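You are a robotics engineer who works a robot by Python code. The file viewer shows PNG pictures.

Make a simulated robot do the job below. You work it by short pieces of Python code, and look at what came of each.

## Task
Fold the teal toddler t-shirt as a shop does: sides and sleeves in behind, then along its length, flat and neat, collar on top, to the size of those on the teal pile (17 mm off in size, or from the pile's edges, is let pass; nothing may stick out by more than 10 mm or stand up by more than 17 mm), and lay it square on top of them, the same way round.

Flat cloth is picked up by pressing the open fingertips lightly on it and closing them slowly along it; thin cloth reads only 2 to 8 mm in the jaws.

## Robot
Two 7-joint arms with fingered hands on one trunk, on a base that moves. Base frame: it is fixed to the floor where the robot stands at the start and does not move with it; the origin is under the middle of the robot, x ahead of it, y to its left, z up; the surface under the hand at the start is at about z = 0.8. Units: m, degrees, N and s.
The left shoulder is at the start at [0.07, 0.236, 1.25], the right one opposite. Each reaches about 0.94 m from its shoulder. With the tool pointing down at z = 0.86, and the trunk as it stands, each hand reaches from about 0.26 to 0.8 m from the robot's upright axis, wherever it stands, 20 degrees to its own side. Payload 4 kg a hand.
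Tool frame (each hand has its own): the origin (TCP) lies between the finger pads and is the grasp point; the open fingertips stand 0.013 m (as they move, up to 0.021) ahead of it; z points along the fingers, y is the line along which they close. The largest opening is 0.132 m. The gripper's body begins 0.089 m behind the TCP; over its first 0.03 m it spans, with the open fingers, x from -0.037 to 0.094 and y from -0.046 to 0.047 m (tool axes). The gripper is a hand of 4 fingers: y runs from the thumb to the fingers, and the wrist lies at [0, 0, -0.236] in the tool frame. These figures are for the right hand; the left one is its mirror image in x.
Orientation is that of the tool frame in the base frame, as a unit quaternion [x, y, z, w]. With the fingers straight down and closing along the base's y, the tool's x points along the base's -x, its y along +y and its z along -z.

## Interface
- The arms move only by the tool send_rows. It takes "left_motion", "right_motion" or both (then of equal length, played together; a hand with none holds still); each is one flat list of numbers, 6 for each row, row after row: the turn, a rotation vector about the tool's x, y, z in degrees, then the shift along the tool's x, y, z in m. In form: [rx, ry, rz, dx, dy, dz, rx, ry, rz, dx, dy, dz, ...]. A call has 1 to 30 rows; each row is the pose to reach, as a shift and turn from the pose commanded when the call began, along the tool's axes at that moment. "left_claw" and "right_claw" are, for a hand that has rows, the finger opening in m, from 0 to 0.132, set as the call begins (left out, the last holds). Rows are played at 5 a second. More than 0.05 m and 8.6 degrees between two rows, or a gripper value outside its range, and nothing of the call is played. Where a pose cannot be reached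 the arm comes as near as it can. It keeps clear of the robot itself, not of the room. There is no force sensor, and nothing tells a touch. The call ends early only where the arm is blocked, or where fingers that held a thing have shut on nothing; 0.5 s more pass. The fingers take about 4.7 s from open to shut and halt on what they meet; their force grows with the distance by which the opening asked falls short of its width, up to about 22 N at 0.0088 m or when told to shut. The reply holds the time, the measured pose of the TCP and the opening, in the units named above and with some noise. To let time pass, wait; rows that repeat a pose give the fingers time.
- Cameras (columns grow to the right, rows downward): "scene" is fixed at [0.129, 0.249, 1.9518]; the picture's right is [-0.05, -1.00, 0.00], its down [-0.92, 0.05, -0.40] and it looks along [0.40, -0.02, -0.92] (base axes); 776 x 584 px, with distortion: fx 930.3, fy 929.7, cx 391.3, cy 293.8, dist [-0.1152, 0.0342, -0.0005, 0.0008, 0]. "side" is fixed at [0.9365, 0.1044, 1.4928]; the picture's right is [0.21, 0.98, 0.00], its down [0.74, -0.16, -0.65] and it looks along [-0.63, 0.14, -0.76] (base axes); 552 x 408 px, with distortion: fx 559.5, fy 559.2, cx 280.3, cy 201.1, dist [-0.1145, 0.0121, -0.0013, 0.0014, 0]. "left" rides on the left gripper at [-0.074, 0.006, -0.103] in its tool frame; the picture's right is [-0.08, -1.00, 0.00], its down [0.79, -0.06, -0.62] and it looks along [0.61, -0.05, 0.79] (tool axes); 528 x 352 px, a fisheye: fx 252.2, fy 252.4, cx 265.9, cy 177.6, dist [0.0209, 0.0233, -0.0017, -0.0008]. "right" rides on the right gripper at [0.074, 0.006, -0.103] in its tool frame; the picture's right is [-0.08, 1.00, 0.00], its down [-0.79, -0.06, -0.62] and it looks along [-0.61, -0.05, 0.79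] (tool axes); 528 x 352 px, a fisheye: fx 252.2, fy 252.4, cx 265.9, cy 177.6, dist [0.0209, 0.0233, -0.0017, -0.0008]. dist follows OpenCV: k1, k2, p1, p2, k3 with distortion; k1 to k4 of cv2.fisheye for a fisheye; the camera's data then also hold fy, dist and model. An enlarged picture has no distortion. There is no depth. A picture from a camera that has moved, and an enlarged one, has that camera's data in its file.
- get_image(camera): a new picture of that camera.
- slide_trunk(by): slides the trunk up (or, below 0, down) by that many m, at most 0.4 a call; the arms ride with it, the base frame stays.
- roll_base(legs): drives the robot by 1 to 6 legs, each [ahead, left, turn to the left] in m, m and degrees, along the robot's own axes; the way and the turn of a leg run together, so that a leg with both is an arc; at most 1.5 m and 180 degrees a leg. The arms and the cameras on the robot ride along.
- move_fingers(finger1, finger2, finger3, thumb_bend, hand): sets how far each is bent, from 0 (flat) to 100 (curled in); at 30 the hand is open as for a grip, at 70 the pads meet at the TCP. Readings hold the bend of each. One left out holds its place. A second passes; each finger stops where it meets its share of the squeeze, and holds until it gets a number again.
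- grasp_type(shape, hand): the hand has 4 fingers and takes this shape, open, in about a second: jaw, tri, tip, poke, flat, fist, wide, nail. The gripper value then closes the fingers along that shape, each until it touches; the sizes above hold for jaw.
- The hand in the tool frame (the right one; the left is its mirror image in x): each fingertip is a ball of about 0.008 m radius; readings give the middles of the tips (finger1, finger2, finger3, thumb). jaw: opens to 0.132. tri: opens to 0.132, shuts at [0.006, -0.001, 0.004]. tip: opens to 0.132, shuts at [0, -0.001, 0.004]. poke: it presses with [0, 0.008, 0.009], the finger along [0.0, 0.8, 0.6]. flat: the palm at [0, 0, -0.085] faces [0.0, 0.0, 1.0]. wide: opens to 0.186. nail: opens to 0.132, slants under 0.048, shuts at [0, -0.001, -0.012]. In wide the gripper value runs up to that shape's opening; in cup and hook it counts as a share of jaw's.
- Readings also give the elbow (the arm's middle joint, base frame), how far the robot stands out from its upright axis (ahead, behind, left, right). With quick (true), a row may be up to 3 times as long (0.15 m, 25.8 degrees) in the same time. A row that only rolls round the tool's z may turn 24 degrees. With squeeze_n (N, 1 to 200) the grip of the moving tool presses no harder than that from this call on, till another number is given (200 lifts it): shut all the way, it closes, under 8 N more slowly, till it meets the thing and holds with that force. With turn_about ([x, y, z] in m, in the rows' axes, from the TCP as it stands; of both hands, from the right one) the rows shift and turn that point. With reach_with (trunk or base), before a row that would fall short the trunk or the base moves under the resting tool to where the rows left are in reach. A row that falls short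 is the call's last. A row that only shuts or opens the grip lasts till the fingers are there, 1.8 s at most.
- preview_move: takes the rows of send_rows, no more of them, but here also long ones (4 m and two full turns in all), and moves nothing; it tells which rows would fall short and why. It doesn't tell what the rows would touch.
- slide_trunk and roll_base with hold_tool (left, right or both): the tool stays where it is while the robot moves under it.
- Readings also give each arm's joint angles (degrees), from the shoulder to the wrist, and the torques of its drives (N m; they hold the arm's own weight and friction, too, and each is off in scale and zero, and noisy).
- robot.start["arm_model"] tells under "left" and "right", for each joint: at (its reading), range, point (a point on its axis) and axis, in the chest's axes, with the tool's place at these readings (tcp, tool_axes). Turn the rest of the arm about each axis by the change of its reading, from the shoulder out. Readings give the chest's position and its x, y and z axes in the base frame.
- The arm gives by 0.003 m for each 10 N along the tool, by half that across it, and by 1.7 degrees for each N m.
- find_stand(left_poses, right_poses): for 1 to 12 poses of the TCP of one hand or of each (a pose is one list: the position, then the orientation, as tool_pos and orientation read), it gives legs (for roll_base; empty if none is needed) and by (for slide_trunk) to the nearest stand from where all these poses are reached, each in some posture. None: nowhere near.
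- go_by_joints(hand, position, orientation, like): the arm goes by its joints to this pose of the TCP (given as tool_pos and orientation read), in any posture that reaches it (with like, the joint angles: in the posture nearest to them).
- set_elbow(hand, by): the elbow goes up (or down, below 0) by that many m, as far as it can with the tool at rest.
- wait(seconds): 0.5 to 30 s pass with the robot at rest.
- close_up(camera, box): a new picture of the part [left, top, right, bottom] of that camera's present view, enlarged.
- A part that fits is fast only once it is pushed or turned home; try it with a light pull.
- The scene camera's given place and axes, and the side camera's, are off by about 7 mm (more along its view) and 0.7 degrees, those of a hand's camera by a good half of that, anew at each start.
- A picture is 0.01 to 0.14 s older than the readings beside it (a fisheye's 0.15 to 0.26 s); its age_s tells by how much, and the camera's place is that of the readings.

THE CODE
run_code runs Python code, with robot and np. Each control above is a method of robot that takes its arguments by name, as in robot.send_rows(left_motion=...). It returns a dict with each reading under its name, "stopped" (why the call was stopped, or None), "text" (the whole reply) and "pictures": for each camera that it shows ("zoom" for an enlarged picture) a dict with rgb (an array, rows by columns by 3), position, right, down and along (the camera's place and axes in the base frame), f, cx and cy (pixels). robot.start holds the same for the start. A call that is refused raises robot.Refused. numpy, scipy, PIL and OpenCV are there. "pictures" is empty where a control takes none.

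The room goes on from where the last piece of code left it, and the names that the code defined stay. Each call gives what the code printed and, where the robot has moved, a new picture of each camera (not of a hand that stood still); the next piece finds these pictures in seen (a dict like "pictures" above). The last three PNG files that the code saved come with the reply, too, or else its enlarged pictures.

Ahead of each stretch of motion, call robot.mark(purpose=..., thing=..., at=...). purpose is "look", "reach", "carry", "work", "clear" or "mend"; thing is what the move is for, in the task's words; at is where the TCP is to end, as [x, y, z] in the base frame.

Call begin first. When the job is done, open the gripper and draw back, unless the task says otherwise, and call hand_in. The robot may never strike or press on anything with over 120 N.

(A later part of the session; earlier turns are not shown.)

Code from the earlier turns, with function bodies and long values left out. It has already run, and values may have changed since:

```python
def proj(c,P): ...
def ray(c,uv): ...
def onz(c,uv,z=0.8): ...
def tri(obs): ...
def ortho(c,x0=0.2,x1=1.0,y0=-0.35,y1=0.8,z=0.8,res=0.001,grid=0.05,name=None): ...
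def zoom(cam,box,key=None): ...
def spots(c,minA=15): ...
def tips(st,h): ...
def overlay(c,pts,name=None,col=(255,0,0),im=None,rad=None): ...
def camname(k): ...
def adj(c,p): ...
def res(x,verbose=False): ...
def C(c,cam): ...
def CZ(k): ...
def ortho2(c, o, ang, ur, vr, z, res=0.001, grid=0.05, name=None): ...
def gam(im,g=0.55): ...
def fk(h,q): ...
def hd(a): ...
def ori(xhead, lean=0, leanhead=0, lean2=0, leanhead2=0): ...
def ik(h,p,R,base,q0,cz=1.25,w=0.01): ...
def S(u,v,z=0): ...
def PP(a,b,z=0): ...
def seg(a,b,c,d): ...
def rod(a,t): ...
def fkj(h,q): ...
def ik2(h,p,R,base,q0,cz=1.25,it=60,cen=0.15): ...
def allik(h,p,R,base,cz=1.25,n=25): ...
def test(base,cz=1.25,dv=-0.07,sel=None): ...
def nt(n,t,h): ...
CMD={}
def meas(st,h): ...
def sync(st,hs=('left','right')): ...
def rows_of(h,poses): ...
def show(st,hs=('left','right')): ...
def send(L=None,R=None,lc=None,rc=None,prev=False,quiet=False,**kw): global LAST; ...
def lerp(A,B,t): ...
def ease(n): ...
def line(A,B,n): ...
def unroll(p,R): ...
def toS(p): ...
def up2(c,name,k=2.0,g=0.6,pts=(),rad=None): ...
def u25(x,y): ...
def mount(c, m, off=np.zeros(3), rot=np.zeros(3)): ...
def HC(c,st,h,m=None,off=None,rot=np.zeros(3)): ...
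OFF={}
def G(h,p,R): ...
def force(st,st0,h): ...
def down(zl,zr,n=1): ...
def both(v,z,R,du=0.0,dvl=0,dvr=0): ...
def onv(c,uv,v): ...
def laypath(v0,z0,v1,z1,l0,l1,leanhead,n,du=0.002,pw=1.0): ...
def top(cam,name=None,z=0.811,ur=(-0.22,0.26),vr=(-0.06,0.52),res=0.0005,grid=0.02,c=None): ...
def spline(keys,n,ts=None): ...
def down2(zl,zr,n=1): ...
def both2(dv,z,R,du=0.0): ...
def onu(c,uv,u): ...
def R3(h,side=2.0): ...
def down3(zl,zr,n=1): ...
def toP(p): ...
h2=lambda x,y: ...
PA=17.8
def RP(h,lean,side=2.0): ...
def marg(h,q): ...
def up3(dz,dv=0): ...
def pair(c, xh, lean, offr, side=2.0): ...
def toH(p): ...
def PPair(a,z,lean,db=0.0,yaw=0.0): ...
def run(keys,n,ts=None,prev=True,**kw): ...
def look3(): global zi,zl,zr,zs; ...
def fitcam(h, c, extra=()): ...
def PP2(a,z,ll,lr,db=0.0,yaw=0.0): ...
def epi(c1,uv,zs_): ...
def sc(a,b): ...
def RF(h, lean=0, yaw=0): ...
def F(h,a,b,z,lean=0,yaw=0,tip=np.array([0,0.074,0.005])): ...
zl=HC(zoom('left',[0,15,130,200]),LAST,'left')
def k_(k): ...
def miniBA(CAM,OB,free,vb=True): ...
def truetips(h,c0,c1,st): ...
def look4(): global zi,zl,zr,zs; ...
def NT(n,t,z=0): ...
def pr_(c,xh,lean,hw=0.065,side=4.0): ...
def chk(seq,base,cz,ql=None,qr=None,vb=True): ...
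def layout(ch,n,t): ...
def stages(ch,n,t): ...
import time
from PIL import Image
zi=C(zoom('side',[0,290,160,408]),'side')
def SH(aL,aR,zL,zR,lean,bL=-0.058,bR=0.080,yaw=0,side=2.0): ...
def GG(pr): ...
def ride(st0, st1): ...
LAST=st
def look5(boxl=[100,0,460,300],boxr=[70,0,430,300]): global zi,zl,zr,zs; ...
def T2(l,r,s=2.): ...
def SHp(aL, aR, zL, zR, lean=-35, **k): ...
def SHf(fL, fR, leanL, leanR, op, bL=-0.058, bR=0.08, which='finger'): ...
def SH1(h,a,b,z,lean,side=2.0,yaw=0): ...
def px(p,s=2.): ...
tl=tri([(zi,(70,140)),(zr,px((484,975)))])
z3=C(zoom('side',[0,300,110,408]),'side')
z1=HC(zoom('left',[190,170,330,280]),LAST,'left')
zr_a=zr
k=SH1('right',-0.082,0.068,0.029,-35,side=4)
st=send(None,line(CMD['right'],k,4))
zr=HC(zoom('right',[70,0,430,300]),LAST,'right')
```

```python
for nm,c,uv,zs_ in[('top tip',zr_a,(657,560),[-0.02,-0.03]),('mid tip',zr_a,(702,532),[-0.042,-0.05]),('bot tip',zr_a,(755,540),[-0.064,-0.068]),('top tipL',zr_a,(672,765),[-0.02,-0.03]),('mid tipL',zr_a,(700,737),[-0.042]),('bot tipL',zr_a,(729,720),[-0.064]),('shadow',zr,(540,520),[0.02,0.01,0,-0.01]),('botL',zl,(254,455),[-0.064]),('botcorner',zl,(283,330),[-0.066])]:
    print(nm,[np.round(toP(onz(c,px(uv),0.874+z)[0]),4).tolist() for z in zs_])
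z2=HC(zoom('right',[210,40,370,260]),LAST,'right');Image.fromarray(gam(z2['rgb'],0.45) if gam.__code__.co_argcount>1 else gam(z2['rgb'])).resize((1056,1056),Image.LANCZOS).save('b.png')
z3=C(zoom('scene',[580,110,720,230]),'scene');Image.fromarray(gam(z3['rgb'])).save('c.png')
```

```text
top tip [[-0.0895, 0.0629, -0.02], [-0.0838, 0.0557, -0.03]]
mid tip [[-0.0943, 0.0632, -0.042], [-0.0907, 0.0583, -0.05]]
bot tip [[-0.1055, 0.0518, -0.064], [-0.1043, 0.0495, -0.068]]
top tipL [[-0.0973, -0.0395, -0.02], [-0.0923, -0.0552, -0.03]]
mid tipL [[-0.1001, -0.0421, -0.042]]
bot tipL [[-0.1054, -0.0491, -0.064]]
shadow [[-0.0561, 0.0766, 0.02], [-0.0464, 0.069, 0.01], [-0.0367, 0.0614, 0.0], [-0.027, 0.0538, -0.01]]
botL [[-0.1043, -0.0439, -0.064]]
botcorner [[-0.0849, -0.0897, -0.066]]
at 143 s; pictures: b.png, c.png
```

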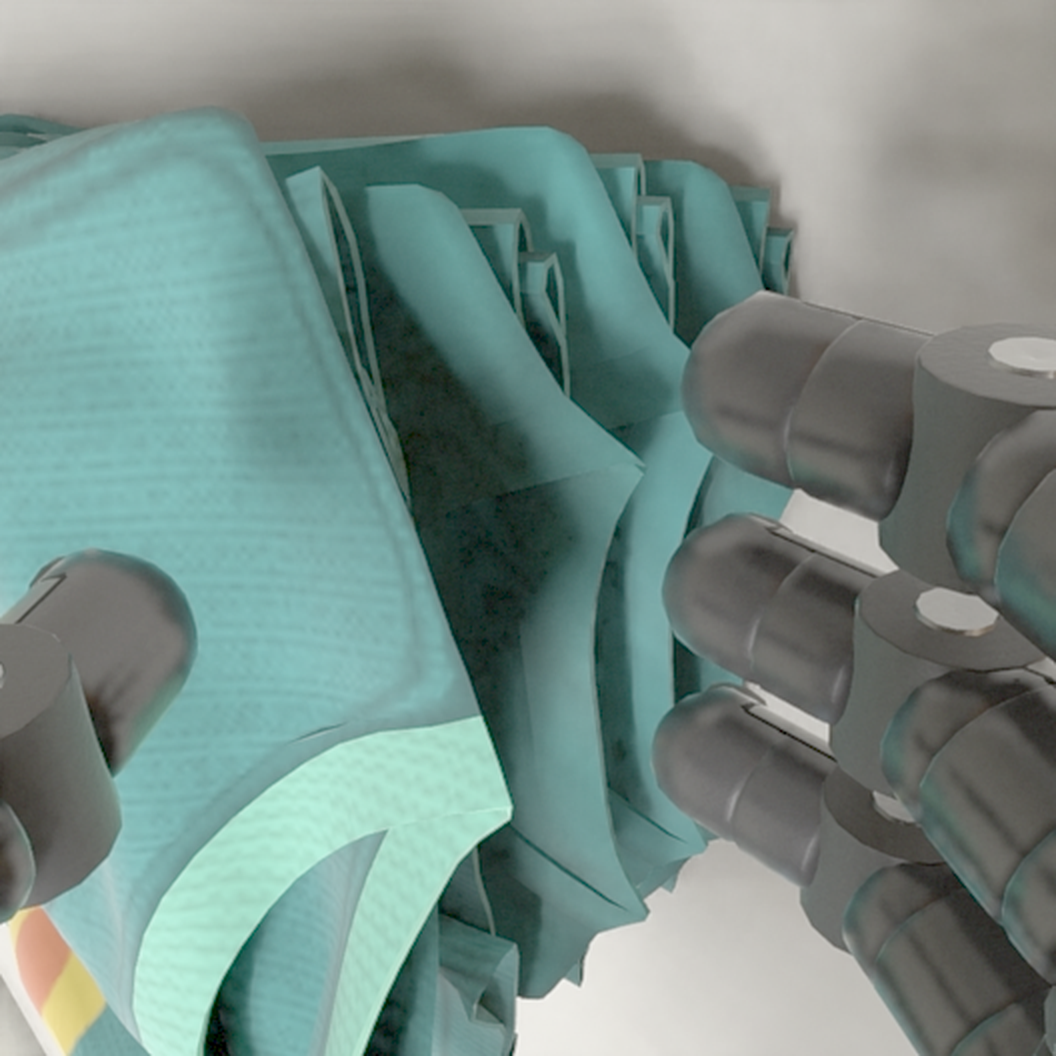

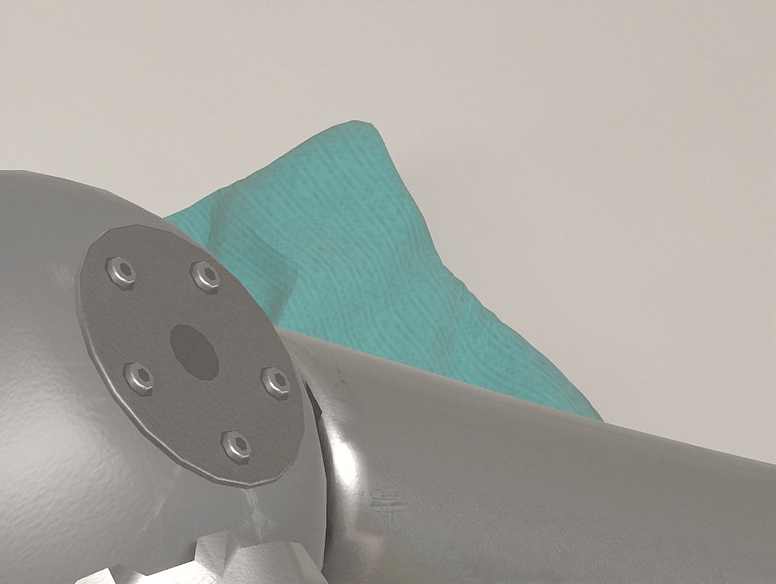

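```python
kl=SH1('left',-0.096,-0.060,0.094,-32,side=4);kr=SH1('right',-0.074,0.048,0.029,-35,side=12)
o=chk([('x',(kl,kr))],(0.121,-0.2629,17.7),1.33,np.array(LAST['left_joint angles']),np.array(LAST['right_joint angles']))
robot.mark(purpose='mend',thing='teal t-shirt right shoulder',at=[float(x) for x in kr[0]])
st=run([(kl,kr)],6)
zr_a=zr
look5()
for h in CMD: print(h,np.round([toP(p+OFF[h]) for p in tips(st,h)],4))
```

```text
x          [ 107.    7. -125.  124.  -62.  -33.   22.] [  87.   35. -121.  121.  -37.  -49.  -26.] err 0 0 marg 20 clr 0.190
t 144.6 stopped None
left [ 0.5655 -0.0944  0.9727] err mm [ 0.6  0.3 -0.3] deg [-0.1 -0.   0.4] open 0.0 q [104.2, 8.8, -120.5, 124.0, -67.5, -34.7, 22.7] 
    tq [13.66, 1.24, 5.43, -0.77, -0.37, -0.69, -0.08] bend [75.0, 65.0, 75.0, 75.0] tipz [-0.0002  0.0065  0.0006 -0.0003]
right [ 0.6248 -0.1893  0.9118] err mm [ 0.2 -0.   0.6] deg [-0.1 -0.2  0.2] open 0.0502 q [90.8, 33.8, -124.7, 122.7, -36.1, -48.7, -23.6] 
    tq [15.96, 1.46, 7.23, 3.11, 0.98, -0.48, -0.02] bend [55.0, 55.0, 55.0, 55.0] tipz [0.0045 0.0057 0.005  0.0028]
left [[-0.0945 -0.0832  0.0986]
 [-0.1076 -0.0594  0.0844]
 [-0.0975 -0.038   0.0993]
 [-0.0974 -0.0602  0.0987]]
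right [[-0.0987  0.0707  0.0069]
 [-0.1004  0.048   0.0101]
 [-0.1039  0.0259  0.0142]
 [-0.0468  0.0484  0.0513]]
at 145 s; pictures: scene, right, left, side, a.png, b.png, c.png
```

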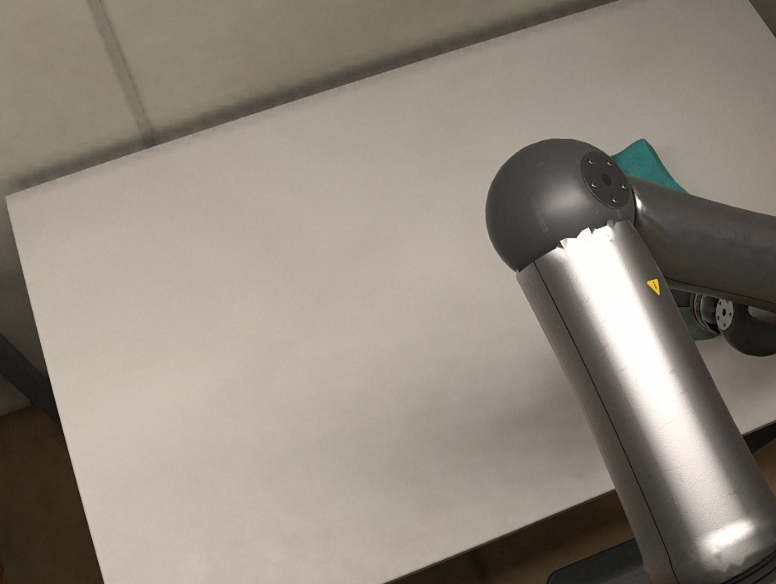

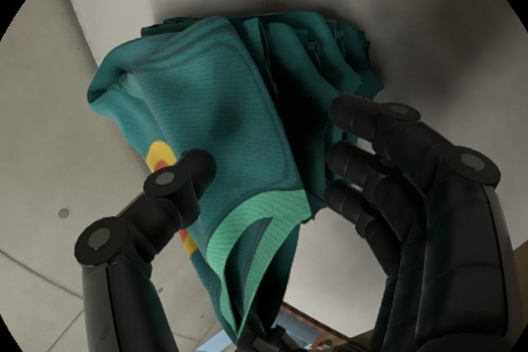

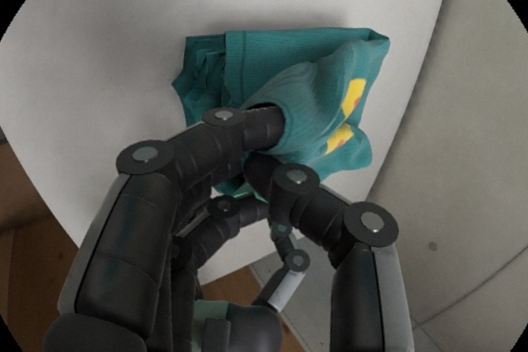

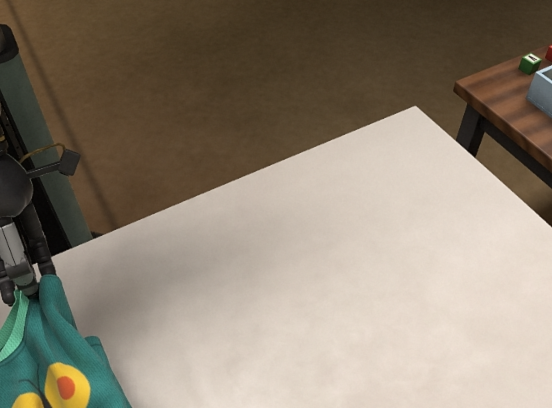

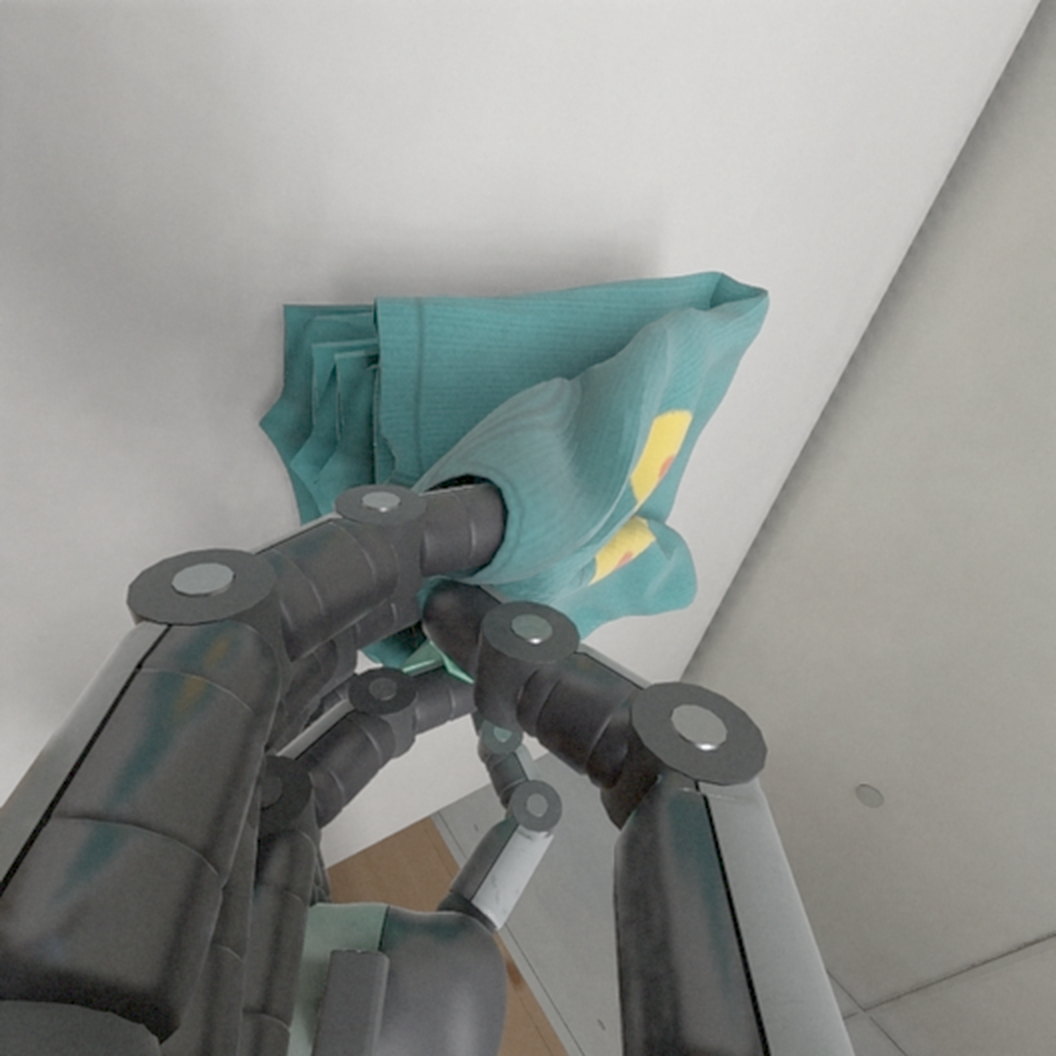

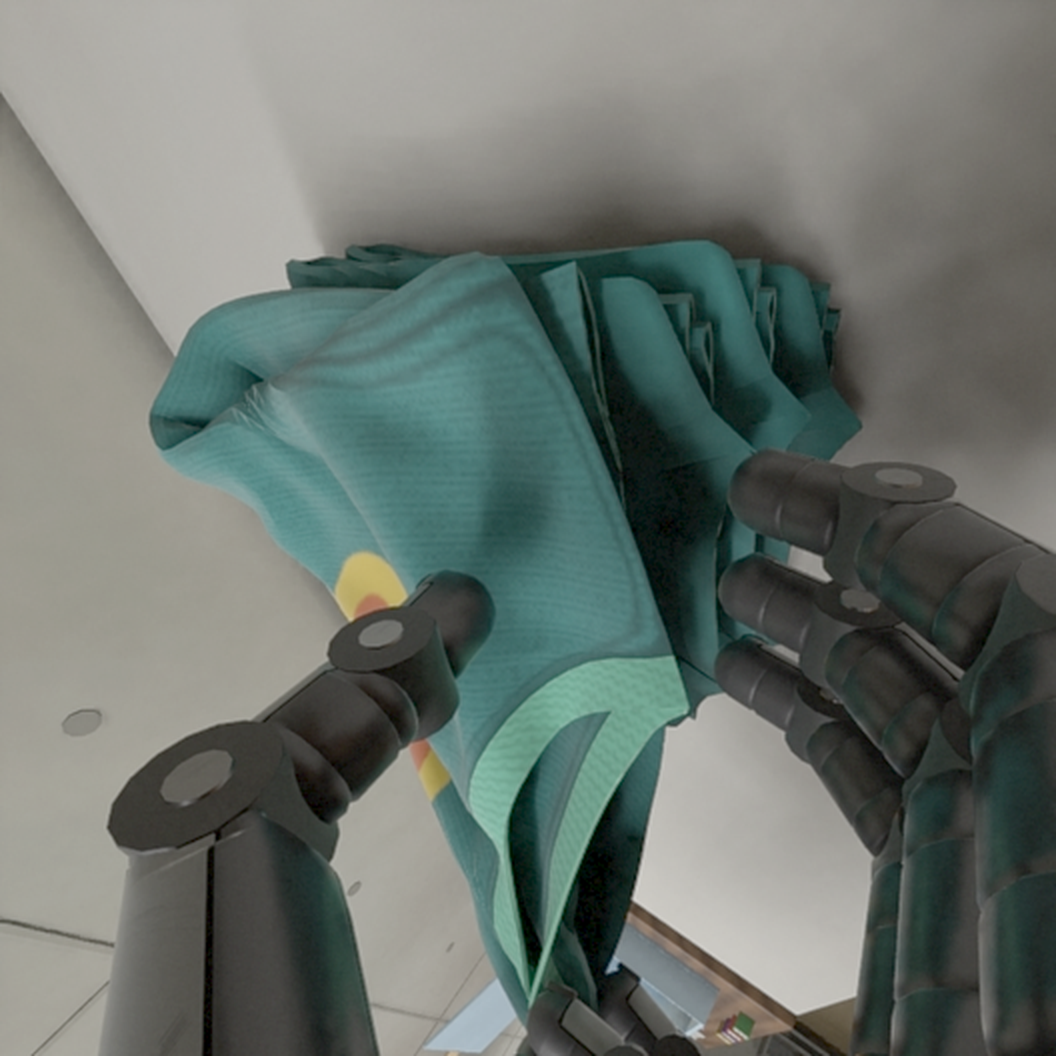

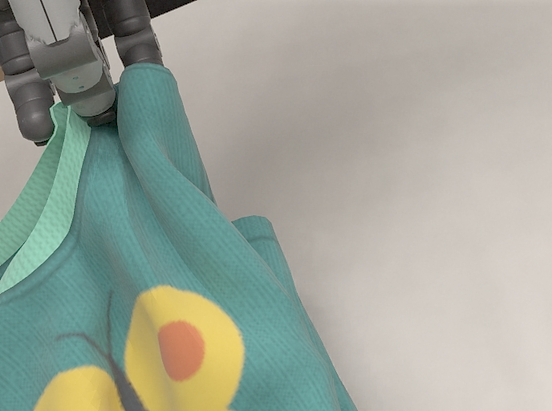

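```python
z1=HC(zoom('left',[200,160,290,230]),LAST,'left');Image.fromarray(gam(z1['rgb'])).resize((1056,1056),Image.LANCZOS).save('a.png')
o=T2((404,671),(690,712));print(np.round(toP(o[0]),4),o[1])
for nm,uv in[('tipR',(690,712)),('baseR',(678,657)),('seam',(650,590)),('shadow',(515,505))]:
    d=ray(zr,px(uv))[0]
    print(nm,[np.round(toP(zr['position']+d*s),3).tolist() for s in np.arange(0.12,0.165,0.01)])
# where the right camera's ray to the tip runs in the left zoom
d=ray(zr,px((690,712)))[0];print([np.round(proj(z1,zr['position']+d*s)*2).tolist() for s in np.arange(0.12,0.165,0.01)])
```

```text
[-0.0925  0.0236  0.0379] [array([-10.8,   0.6]), array([-18.1,  -1.7])]
tipR [[-0.103, 0.034, 0.04], [-0.101, 0.026, 0.035], [-0.099, 0.017, 0.03], [-0.098, 0.009, 0.026], [-0.096, 0.0, 0.021]]
baseR [[-0.096, 0.041, 0.032], [-0.093, 0.033, 0.027], [-0.09, 0.025, 0.021], [-0.088, 0.017, 0.016], [-0.085, 0.009, 0.01]]
seam [[-0.084, 0.051, 0.025], [-0.08, 0.044, 0.019], [-0.077, 0.037, 0.013], [-0.073, 0.03, 0.007], [-0.07, 0.023, 0.001]]
shadow [[-0.053, 0.069, 0.032], [-0.046, 0.063, 0.027], [-0.04, 0.057, 0.021], [-0.034, 0.052, 0.016], [-0.028, 0.046, 0.01]]
[[179.0, 716.0], [171.0, 590.0], [163.0, 462.0], [155.0, 331.0], [147.0, 198.0]]
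at 145 s; pictures: a.png
```

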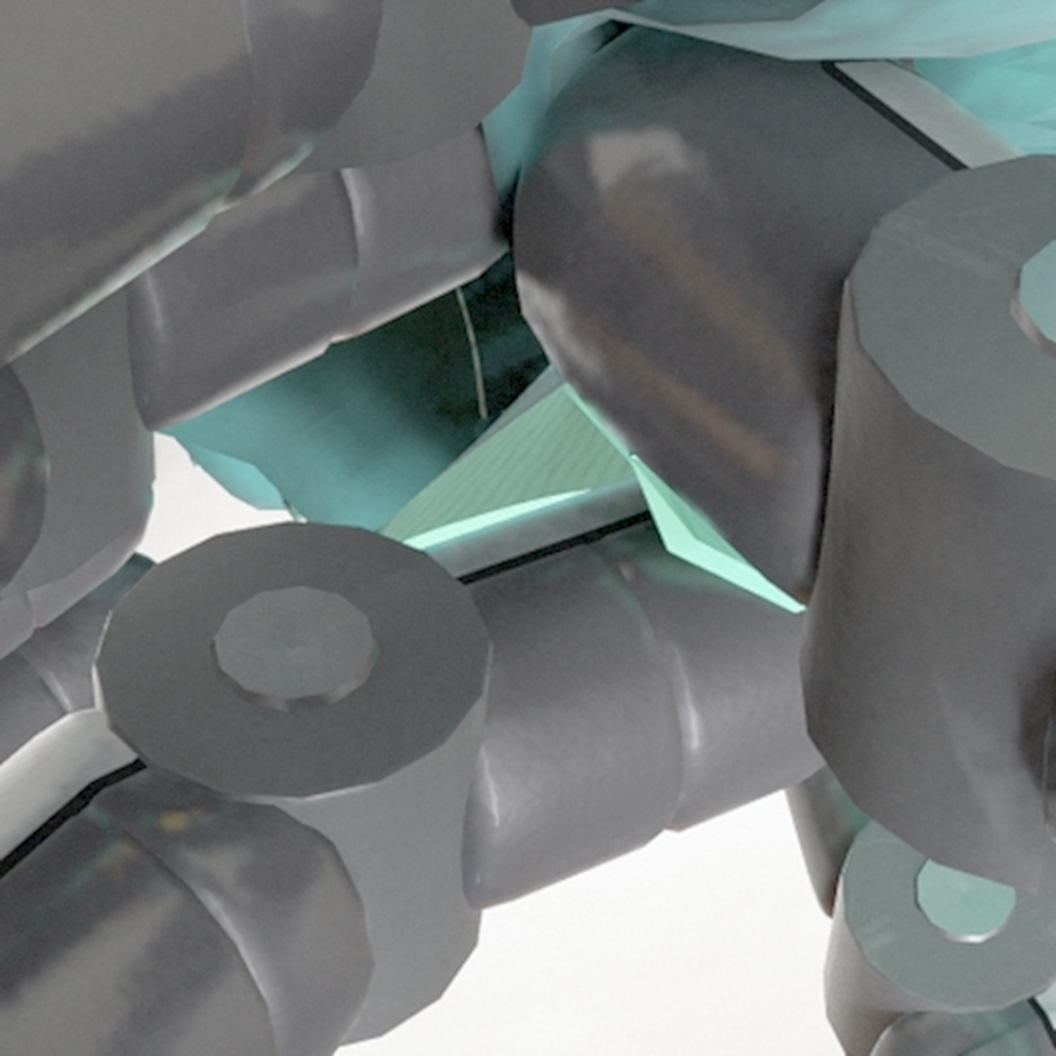

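```python
def SF1(h,a,b,z,lean,op,side=2.0):
    xh=PA-90;R=ori(xh,lean,xh+90,side,xh+(180 if h=='left' else 0))
    return G(h,PP(a,b,z)-R.apply([0,op/2+0.008,0.005]),R)
k1=SF1('right',-0.092,0.047,0.0075,-39,0.05,side=8);k2=SF1('right',-0.078,0.046,0.0075,-42,0.05,side=7)
robot.mark(purpose='mend',thing='teal t-shirt right shoulder',at=[float(x) for x in k2[0]])
st=send(None,spline([CMD['right'],k1,k2],6))
zr=HC(zoom('right',[70,0,430,300]),LAST,'right')
Image.fromarray(gam(zr['rgb'])).resize((1056,1056),Image.LANCZOS).save('b.png')
print(np.round([toP(p+OFF['right']) for p in tips(st,'right')],4))
```

```text
t 146.5 stopped None
left [ 0.5659 -0.0946  0.9729] err mm [ 1.   0.1 -0.1] deg [-0.1 -0.   0.4] open 0.0 q [104.2, 8.8, -120.5, 123.9, -67.5, -34.6, 22.7] 
    tq [13.54, 1.26, 5.43, -0.5, -0.35, -0.75, -0.08] bend [75.0, 65.0, 75.0, 75.0] tipz [-0.0002  0.0065  0.0006 -0.0003]
right [ 0.6429 -0.1802  0.9112] err mm [-0.   0.6 -0.3] deg [-0.1  0.1  0. ] open 0.0502 q [88.4, 27.9, -123.5, 119.7, -43.4, -58.2, -16.2] 
    tq [17.12, 0.83, 7.4, 2.84, 0.79, -0.49, -0.02] bend [55.0, 55.0, 55.0, 55.0] tipz [0.0045 0.0057 0.005  0.0028]
[[-0.0767  0.0682  0.0053]
 [-0.0774  0.0452  0.0069]
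 [-0.0801  0.0228  0.0091]
 [-0.029   0.0456  0.054 ]]
at 147 s; pictures: scene, right, side, b.png
```

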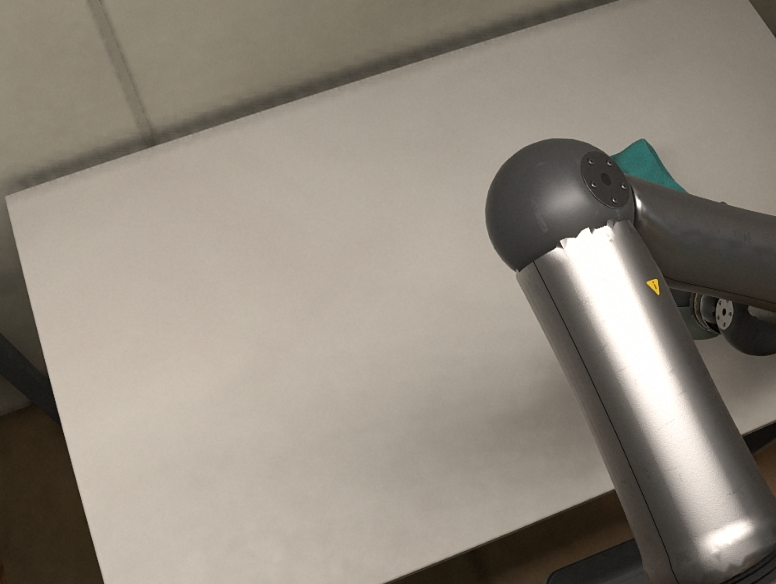

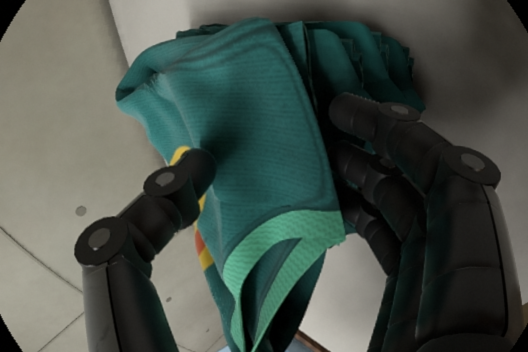

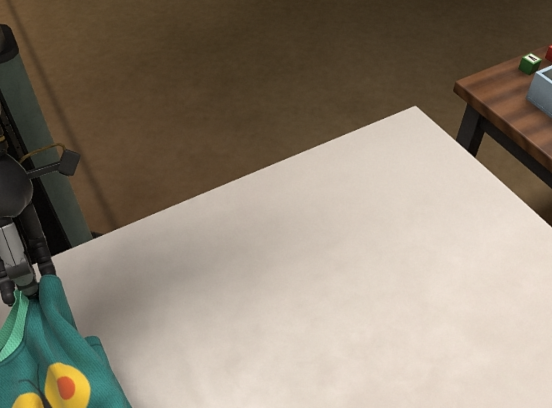

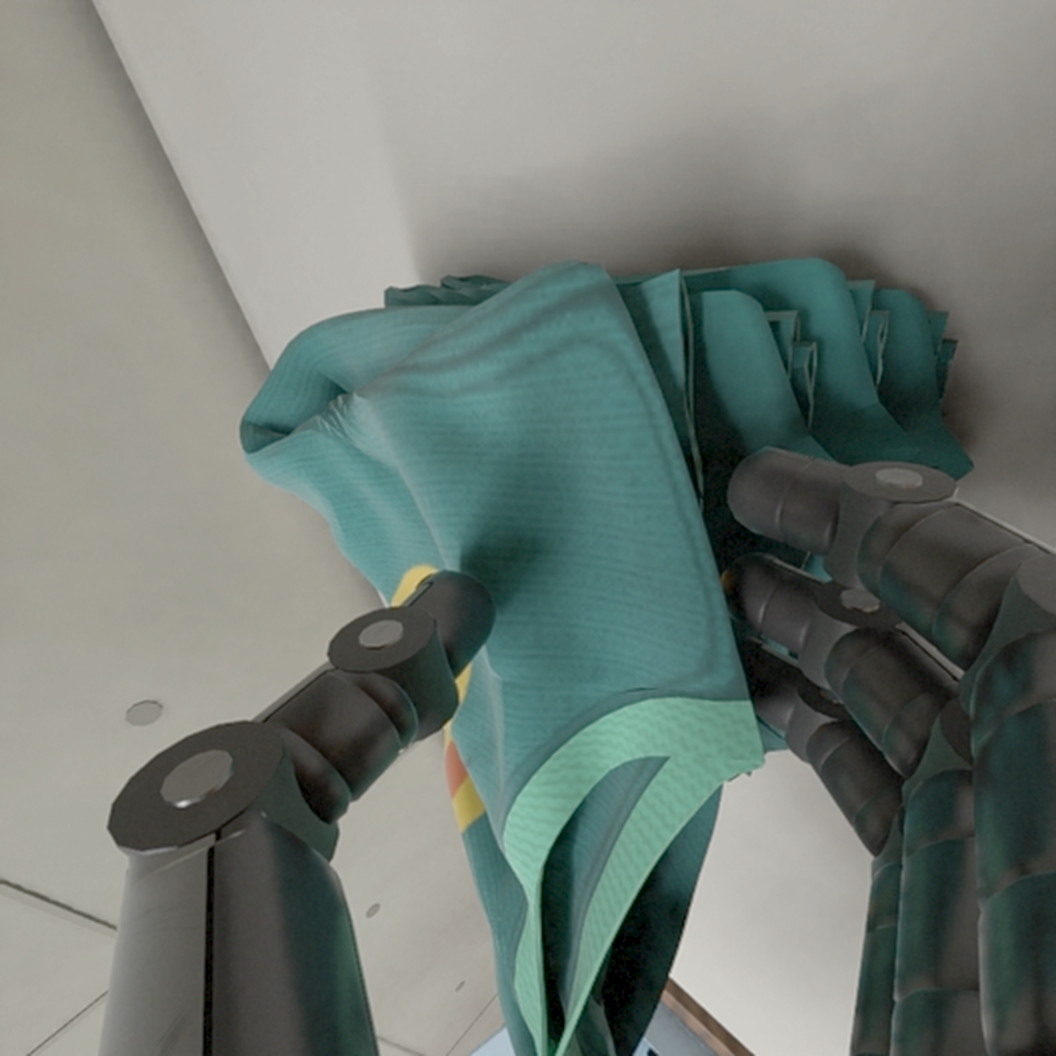

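```python
k=SH1('right',-0.065,0.045,0.029,-42,side=7)
R=[lerp(CMD['right'],k,t) for t in np.linspace(0,1,9)[1:]]+[k,k]
st=send(None,R,rc=0.0)
zr=HC(zoom('right',[70,0,430,300]),LAST,'right')
Image.fromarray(gam(zr['rgb'])).resize((1056,1056),Image.LANCZOS).save('b.png')
print(np.round([toP(p+OFF['right']) for p in tips(st,'right')],4))
```

```text
t 149.0 stopped None
left [ 0.5659 -0.0946  0.9729] err mm [ 1.   0.1 -0.1] deg [-0.1 -0.   0.4] open 0.0 q [104.2, 8.8, -120.5, 123.9, -67.5, -34.6, 22.7] 
    tq [13.61, 0.97, 5.39, -0.53, -0.38, -0.74, -0.09] bend [75.0, 65.0, 75.0, 75.0] tipz [-0.0002  0.0065  0.0006 -0.0003]
right [ 0.6315 -0.183   0.9112] err mm [-0.2  0.4  0.3] deg [-0.1  0.2 -0. ] open 0.0 q [87.5, 27.7, -122.8, 121.2, -45.9, -59.9, -13.9] 
    tq [16.79, 1.41, 7.08, 2.98, 0.71, -0.59, -0.03] bend [72.0, 68.0, 70.0, 70.0] tipz [0.0064 0.0069 0.0048 0.0039]
[[-0.0639  0.0669  0.0248]
 [-0.0714  0.0448  0.021 ]
 [-0.0725  0.022   0.0266]
 [-0.0598  0.0451  0.0354]]
at 150 s; pictures: scene, right, side, b.png
```

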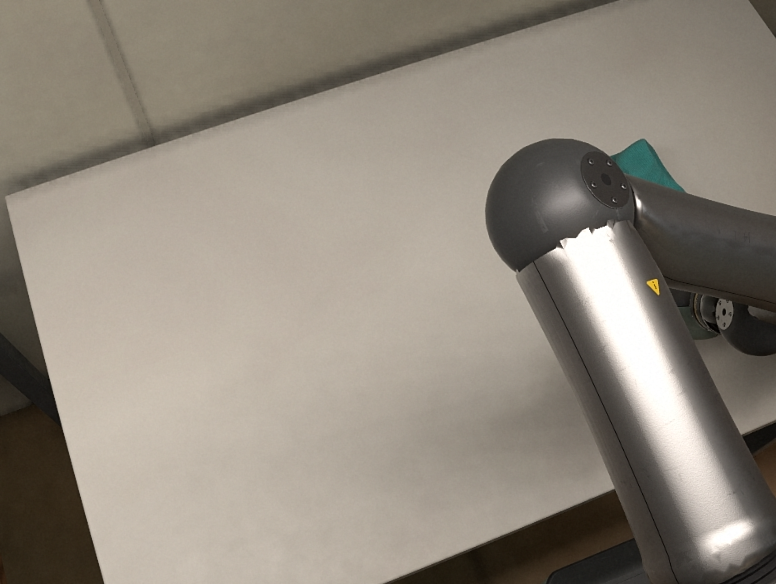

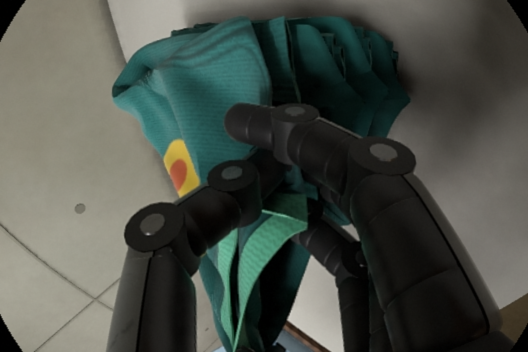

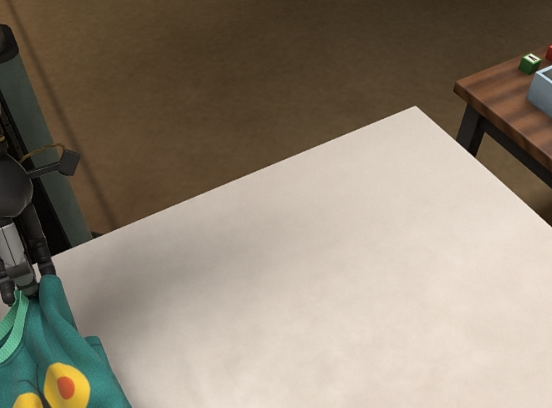

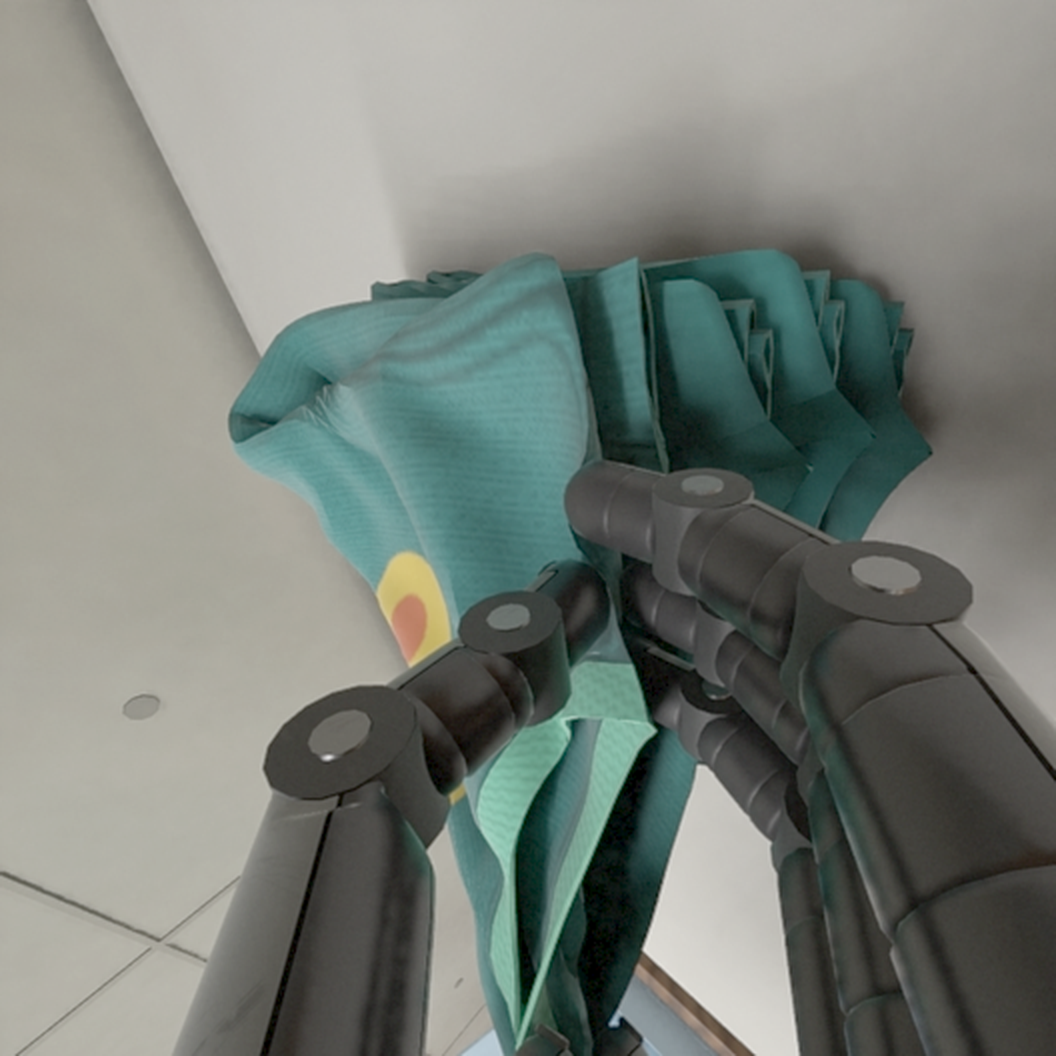

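```python
def HP(a,b,z,lean,hw=0.067,side=3.5):
    return SH1('left',a,b-hw,z,lean,side),SH1('right',a,b+hw,z,lean,side)
keys=[(SH1('left',-0.075,-0.062,0.125,-32,4),SH1('right',-0.058,0.066,0.105,-36,5)),HP(0.0,0.002,0.205,-28),HP(0.03,0.0,0.285,-22),HP(0.005,0.0,0.365,-18),HP(-0.03,0,0.435,-14),HP(-0.035,0,0.465,-12)]
robot.mark(purpose='mend',thing='teal t-shirt',at=[float(x) for x in keys[-1][0][0]])
st=run(keys,26)
zi=C(zoom('side',[0,100,260,408]),'side');Image.fromarray(gam(zi['rgb'])).save('a.png')
```

```text
t 155.8 stopped None
left [ 0.6237 -0.0688  1.345 ] err mm [1.3 0.1 0.3] deg [-0.2 -0.1 -0.1] open 0.0 q [146.8, 11.1, -115.9, 87.6, -72.1, 45.1, -15.0] 
    tq [12.28, 3.42, 3.26, -7.01, -0.31, -0.31, -0.11] bend [76.0, 65.0, 75.0, 73.0] tipz [ 0.0002  0.008   0.0009 -0.0007]
right [ 0.6682 -0.1932  1.3483] err mm [-0.8  1.   0.2] deg [ 0.2 -0.3  0.3] open 0.0 q [149.8, 18.5, -121.1, 92.0, -71.4, 45.2, -20.6] 
    tq [14.82, 1.71, 4.89, -6.21, 0.18, -0.3, -0.03] bend [78.0, 66.0, 76.0, 70.0] tipz [-0.0008  0.0072  0.      0.0009]
at 157 s; pictures: scene, right, left, side, a.png
```

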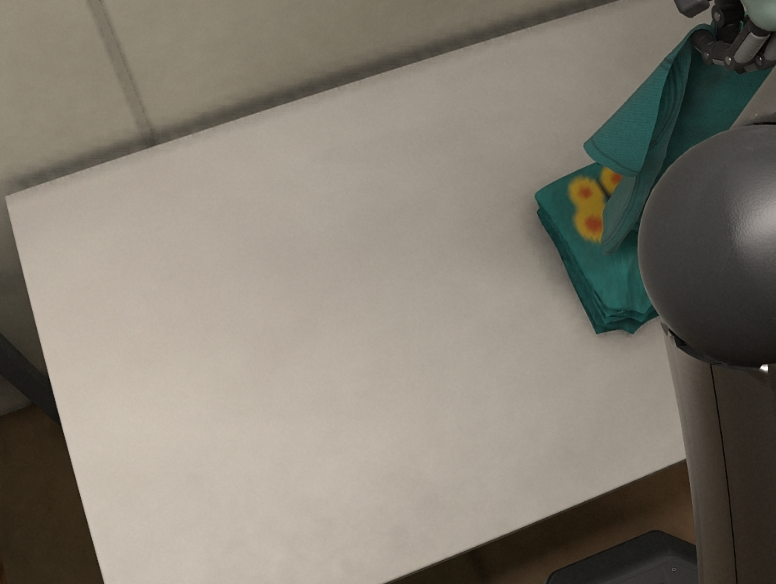

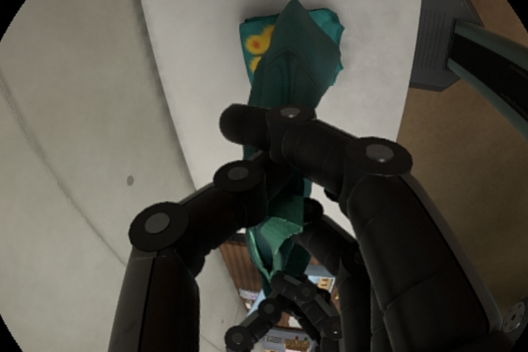

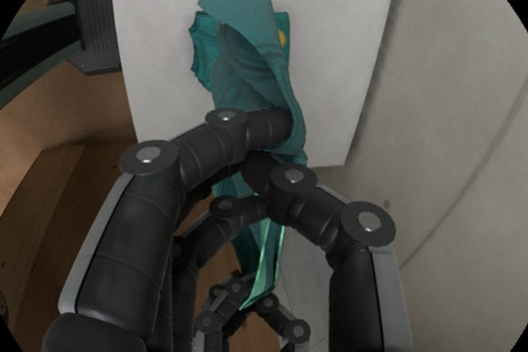

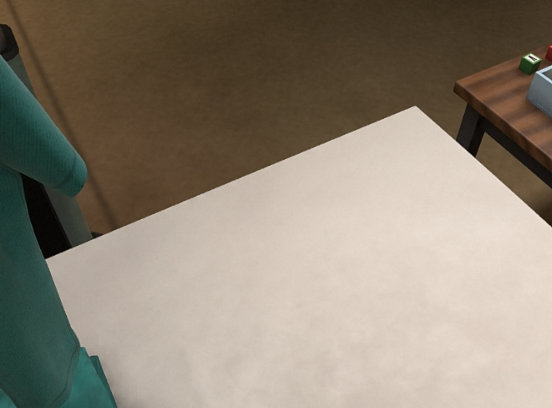

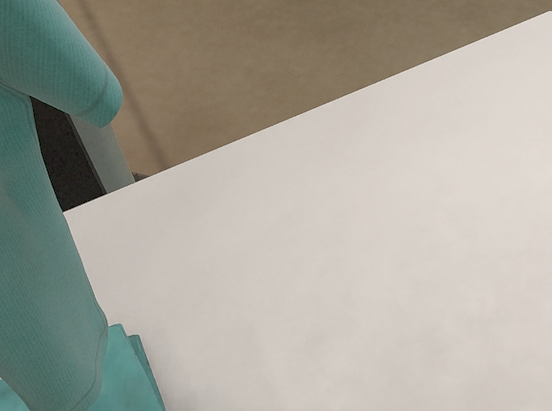

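```python
import itertools
def stages2(ch,n,t):
    W=layout(ch,n,t);o=lambda l=0,lh=0:ori(ch,l,lh)
    return {'lay':[('',pr_(W(u,0,z),ch-90,l,0.067,3.5)) for u,z,l in[(-0.03,0.47,-5),(0.09,0.34,5),(0.22,0.22,12),(0.33,0.11,18),(0.42,0.02,22)]],
    'near':[('',((W(0.025,v1,z1),o(l,ch+90)),(W(0.33,v2,z2),o(l,ch+90)))) for v1,z1,v2,z2,l in[(-0.16,.012,-0.245,.012,0),(-0.09,.07,-0.09,.16,10),(-0.03,.025,0.055,.025,25)]],
    'far':[('',((W(0.025,v1,z1),o(l,ch+90)),(W(0.33,v2,z2),o(l,ch+90)))) for v1,z1,v2,z2,l in[(0.16,.012,0.245,.012,0),(0.09,.07,0.09,.16,-10),(0.03,.025,-0.055,.03,-25)]],
    'len':[('',pr_(W(u,0,z),ch-90,l)) for u,z,l in[(0.42,0.012,0),(0.34,0.14,-5),(0.22,0.2,-10),(0.10,0.14,-15),(0.0,0.035,-25)]],
    'pick':[('',pr_(W(u,0,z),ch-90,l)) for u,z,l in[(0.195,0.012,0)]]}
def score(seq,B,cz):
    ql=np.array([120,25,-115,110,-62,25,-20.]);qr=np.array([120,25,-115,110,-62,25,20.]);m=99;c=9
    for nm,(a,b) in seq:
        ql,e1,r1,A=ik2('left',*a,B,ql,cz,it=30);qr,e2,r2,Bq=ik2('right',*b,B,qr,cz,it=30)
        m=min(m,marg('left',ql),marg('right',qr),ql[3]-20,qr[3]-20)
        if max(e1,e2)>2 or max(r1,r2)>1: return -max(e1,e2,r1,r2),0
        c=min(c,seg(A[3],A[5],Bq[3],Bq[5]))
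    return m,c
t0=time.time()
SG=stages2(-42,0.73,-0.09)
res=[]
for n,t,h,cz in itertools.product([0.08,0.16,0.24],[-0.05,0.07,0.19,0.3],[-25,-10,5],[1.33]):
    B=nt(n,t,h);s=score(SG['lay'],B,cz);res.append((round(s[0]),round(s[1],3),n,t,h,cz))
res.sort(reverse=True);print(res[:12],time.time()-t0)
```

```text
[(-7, 0, 0.24, 0.3, 5, 1.33), (-8, 0, 0.08, 0.3, 5, 1.33), (-11, 0, 0.24, 0.19, 5, 1.33), (-16, 0, 0.16, 0.19, 5, 1.33), (-24, 0, 0.24, 0.3, -10, 1.33), (-45, 0, 0.08, 0.19, 5, 1.33), (-50, 0, 0.16, 0.3, -10, 1.33), (-56, 0, 0.16, 0.3, 5, 1.33), (-56, 0, 0.08, 0.07, 5, 1.33), (-60, 0, 0.08, 0.19, -10, 1.33), (-66, 0, 0.16, 0.3, -25, 1.33), (-67, 0, 0.24, 0.3, -25, 1.33)] 0.6166684627532959
at 157 s; pictures: none, as the robot has not moved
```

```python
for B in [nt(0.2,0.2,5),(0.15,0.10,0)]:
    print(B);chk(SG['lay'],B,1.33)
```

```text
(np.float64(0.128), np.float64(0.252), 5)
           [ 161.   59. -112.  139.  -83.   53.  -57.] [152.  -9. -82. 110. -61.  50.  93.] err 0 0 marg 1 clr 0.163
           [ 138.   30. -124.  127.  -61.   35.  -46.] [129.   8. -97. 129. -57.  25.  85.] err 0 0 marg 15 clr 0.163
           [ 115.    5. -127.   94.  -62.   34.  -52.] [ 113.   25. -118.  125.  -52.   12.   56.] err 0 0 marg 19 clr 0.163
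           [  96.  -22. -146.   48.  -60.   52.  -64.] [  96.   35. -121.  104.  -51.   14.   26.] err 9 0 marg 1 clr 0.165
           [  89.  -22. -146.   47.  -48.   40.  -53.] [  83.   33. -121.   76.  -50.   24.    5.] err 75 0 marg 1 clr 0.190
(0.15, 0.1, 0)
           [ 169.   55. -146.  131.  -83.   44.  -76.] [169. -22. -92.  92. -27.  58. 105.] err 123 37 marg 1 clr 0.191
           [ 151.   61. -138.  133.  -83.   30.  -71.] [ 141.  -21. -102.  101.  -40.   36.   89.] err 0 0 marg 1 clr 0.163
           [ 119.   34. -131.  110.  -69.   23.  -64.] [ 116.   -7. -116.  105.  -43.   20.   68.] err 0 0 marg 15 clr 0.163
           [  98.   10. -132.   73.  -69.   29.  -72.] [  97.    5. -122.   92.  -44.   18.   42.] err 0 0 marg 15 clr 0.163
           [  85.  -10. -146.   42.  -62.   48.  -73.] [  83.    8. -122.   69.  -47.   24.   19.] err 49 0 marg 1 clr 0.145
at 157 s; pictures: none, as the robot has not moved
```

```python
def score(seq,B,cz):
    ql=np.array([120,25,-115,110,-62,25,-20.]);qr=np.array([120,25,-115,110,-62,25,20.]);m=99;c=9
    czs=cz if isinstance(cz,(list,tuple)) else [cz]*len(seq)
    for (nm,(a,b)),z in zip(seq,czs):
        ql,e1,r1,A=ik2('left',*a,B,ql,z,it=40);qr,e2,r2,Bq=ik2('right',*b,B,qr,z,it=40)
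        m=min(m,marg('left',ql),marg('right',qr),ql[3]-35,qr[3]-35)
        if max(e1,e2)>2 or max(r1,r2)>1: return -max(e1,e2,r1,r2),0
        c=min(c,seg(A[3],A[5],Bq[3],Bq[5]))
    return m,c
def layseq(ch,n,t):
    W=layout(ch,n,t)
    return [('',pr_(W(u,0,z),ch-90,l,0.067,3.5)) for u,z,l in[(0.0,0.45,0),(0.11,0.33,4),(0.22,0.22,6),(0.33,0.11,8),(0.42,0.02,10)]]
t0=time.time()
for ch,n0,t0_ in[(-42,0.73,-0.09),(-30,0.76,-0.06),(-15,0.80,-0.02)]:
    sq=layseq(ch,n0,t0_);res=[]
    for n,t,h in itertools.product([0.0,0.06,0.12,0.18,0.24],[0.05,0.13,0.21,0.29,0.37],[-30,-20,-10,0,10,20]):
        B=nt(n,t,h);s=score(sq,B,1.33);res.append((round(s[0]),round(float(s[1]),3),n,t,h))
    res.sort(reverse=True);print(ch,res[:8])
print(time.time()-t0)
```

```text
-42 [(-3, 0.0, 0.24, 0.37, 0), (-3, 0.0, 0.24, 0.37, -20), (-3, 0.0, 0.0, 0.37, 10), (-4, 0.0, 0.06, 0.13, 0), (-5, 0.0, 0.06, 0.21, -10), (-5, 0.0, 0.0, 0.29, 20), (-6, 0.0, 0.18, 0.37, 20), (-6, 0.0, 0.18, 0.29, 0)]
-30 [(-3, 0.0, 0.06, 0.37, 20), (-3, 0.0, 0.0, 0.05, 10), (-4, 0.0, 0.18, 0.21, 0), (-4, 0.0, 0.12, 0.37, 20), (-4, 0.0, 0.0, 0.37, -20), (-5, 0.0, 0.24, 0.29, 0), (-5, 0.0, 0.18, 0.29, 20), (-5, 0.0, 0.18, 0.29, -10)]
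-15 [(-3, 0.0, 0.24, 0.37, -20), (-4, 0.0, 0.18, 0.21, 20), (-4, 0.0, 0.12, 0.05, 10), (-5, 0.0, 0.12, 0.21, 10), (-7, 0.0, 0.12, 0.13, 0), (-7, 0.0, 0.0, 0.37, -30), (-8, 0.0, 0.12, 0.13, 20), (-9, 0.0, 0.18, 0.37, 0)]
14.693444967269897
at 157 s; pictures: none, as the robot has not moved
```

```python
chk(layseq(-42,0.73,-0.09),nt(0.12,0.17,0),1.33);chk(layseq(-30,0.76,-0.06),nt(0.14,0.15,5),1.33)
print(score(layseq(-30,0.76,-0.06),nt(0.14,0.15,5),1.33))
```

```text
[ 163.   52. -134.  125.  -83.   46.  -72.] [146. -13. -93.  98. -58.  47.  77.] err 0 0 marg 1 clr 0.163
           [ 135.   37. -130.  115.  -68.   33.  -61.] [ 128.   -3. -105.  108.  -55.   29.   69.] err 0 0 marg 16 clr 0.163
           [ 114.   19. -127.   92.  -64.   28.  -63.] [ 116.    5. -121.  104.  -49.   20.   53.] err 0 0 marg 20 clr 0.163
           [  92.   -6. -132.   44.  -68.   36.  -79.] [  97.   13. -122.   86.  -53.   15.   28.] err 0 0 marg 15 clr 0.158
           [  77.  -20. -146.   15.  -57.   57.  -73.] [  83.   11. -122.   58.  -54.   20.    6.] err 87 0 marg 1 clr 0.149
           [ 162.   54. -122.  136.  -81.   50.  -50.] [145.  -4. -87. 112. -58.  45.  78.] err 0 0 marg 3 clr 0.163
           [ 137.   36. -127.  124.  -65.   32.  -43.] [ 130.    4. -105.  119.  -53.   28.   66.] err 0 0 marg 19 clr 0.163
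           [ 115.   20. -126.   99.  -62.   26.  -49.] [ 117.   10. -121.  111.  -50.   18.   46.] err 0 0 marg 21 clr 0.163
           [  94.   -2. -128.   55.  -66.   31.  -66.] [  97.   16. -122.   90.  -54.   14.   20.] err 0 0 marg 18 clr 0.163
           [  76.  -20. -146.   15.  -59.   56.  -67.] [  83.   12. -122.   58.  -55.   21.   -2.] err 72 0 marg 1 clr 0.157
(np.float64(-71.89589659861521), 0)
at 157 s; pictures: none, as the robot has not moved
```

```python
t0=time.time()
def grid(sq,ns,ts,hs,czs,top=6):
    res=[]
    for n,t,h,cz in itertools.product(ns,ts,hs,czs):
        s=score(sq,nt(n,t,h),cz);res.append((round(s[0]),round(float(s[1]),3),n,t,h,cz))
    res.sort(reverse=True);return res
LY=(-45,0.73,-0.09);SG=stages2(*LY);ls=layseq(*LY)
RES={}
for nm,sq in[('layA',ls[:3]),('layB',ls[2:]),('near',SG['near']),('far',SG['far']),('len',SG['len'])]:
    RES[nm]=grid(sq,[0.03,0.10,0.17,0.24],[-0.2,-0.1,0.0,0.1,0.2],[-20,-5,10,25,40],[1.30]);print(nm,RES[nm][:10])
print(time.time()-t0)
```

```text
layA [(12, 0.142, 0.17, 0.1, 25, 1.3), (11, 0.161, 0.17, 0.2, 10, 1.3), (11, 0.154, 0.1, 0.2, 10, 1.3), (10, 0.101, 0.17, 0.0, 40, 1.3), (9, 0.127, 0.1, 0.1, 25, 1.3), (7, 0.163, 0.24, 0.2, 10, 1.3), (6, 0.116, 0.24, 0.0, 40, 1.3), (4, 0.152, 0.24, 0.1, 25, 1.3), (3, 0.153, 0.17, 0.2, 25, 1.3), (1, 0.16, 0.1, 0.2, -5, 1.3)]
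layB [(17, 0.163, 0.24, 0.1, -5, 1.3), (17, 0.162, 0.24, 0.0, 10, 1.3), (16, 0.163, 0.24, 0.2, -20, 1.3), (12, 0.155, 0.24, -0.1, 25, 1.3), (5, 0.163, 0.24, 0.1, -20, 1.3), (4, 0.163, 0.24, 0.0, -5, 1.3), (2, 0.161, 0.17, 0.0, -5, 1.3), (1, 0.163, 0.17, 0.1, -20, 1.3), (1, 0.162, 0.24, -0.1, 10, 1.3), (1, 0.16, 0.17, 0.2, -20, 1.3)]
near [(9, 0.309, 0.17, 0.2, 25, 1.3), (8, 0.317, 0.24, -0.1, 40, 1.3), (5, 0.317, 0.17, 0.0, 40, 1.3), (4, 0.311, 0.24, 0.2, 10, 1.3), (3, 0.3, 0.1, 0.2, 40, 1.3), (2, 0.317, 0.24, 0.2, 25, 1.3), (1, 0.317, 0.24, 0.1, 25, 1.3), (1, 0.317, 0.17, 0.2, 40, 1.3), (1, 0.317, 0.17, 0.1, 40, 1.3), (1, 0.316, 0.24, 0.0, 25, 1.3)]
far [(10, 0.311, 0.17, 0.2, 40, 1.3), (8, 0.317, 0.24, 0.0, 40, 1.3), (8, 0.314, 0.24, 0.2, 25, 1.3), (4, 0.317, 0.24, 0.2, 40, 1.3), (3, 0.317, 0.24, 0.1, 40, 1.3), (-4, 0.311, 0.24, 0.1, 25, 1.3), (-4, 0.308, 0.17, 0.1, 40, 1.3), (-8, 0.0, 0.24, 0.2, 10, 1.3), (-15, 0.0, 0.17, 0.2, 25, 1.3), (-17, 0.0, 0.24, 0.0, 25, 1.3)]
len [(-3, 0.0, 0.17, 0.2, -5, 1.3), (-4, 0.0, 0.24, -0.1, 40, 1.3), (-10, 0.0, 0.24, 0.2, -5, 1.3), (-11, 0.0, 0.24, 0.0, -20, 1.3), (-11, 0.0, 0.17, 0.1, 10, 1.3), (-11, 0.0, 0.1, 0.0, 10, 1.3), (-13, 0.0, 0.17, -0.2, 40, 1.3), (-13, 0.0, 0.1, 0.2, -20, 1.3), (-14, 0.0, 0.17, 0.0, 25, 1.3), (-14, 0.0, 0.17, 0.0, -20, 1.3)]
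12.198148488998413
at 157 s; pictures: none, as the robot has not moved
```

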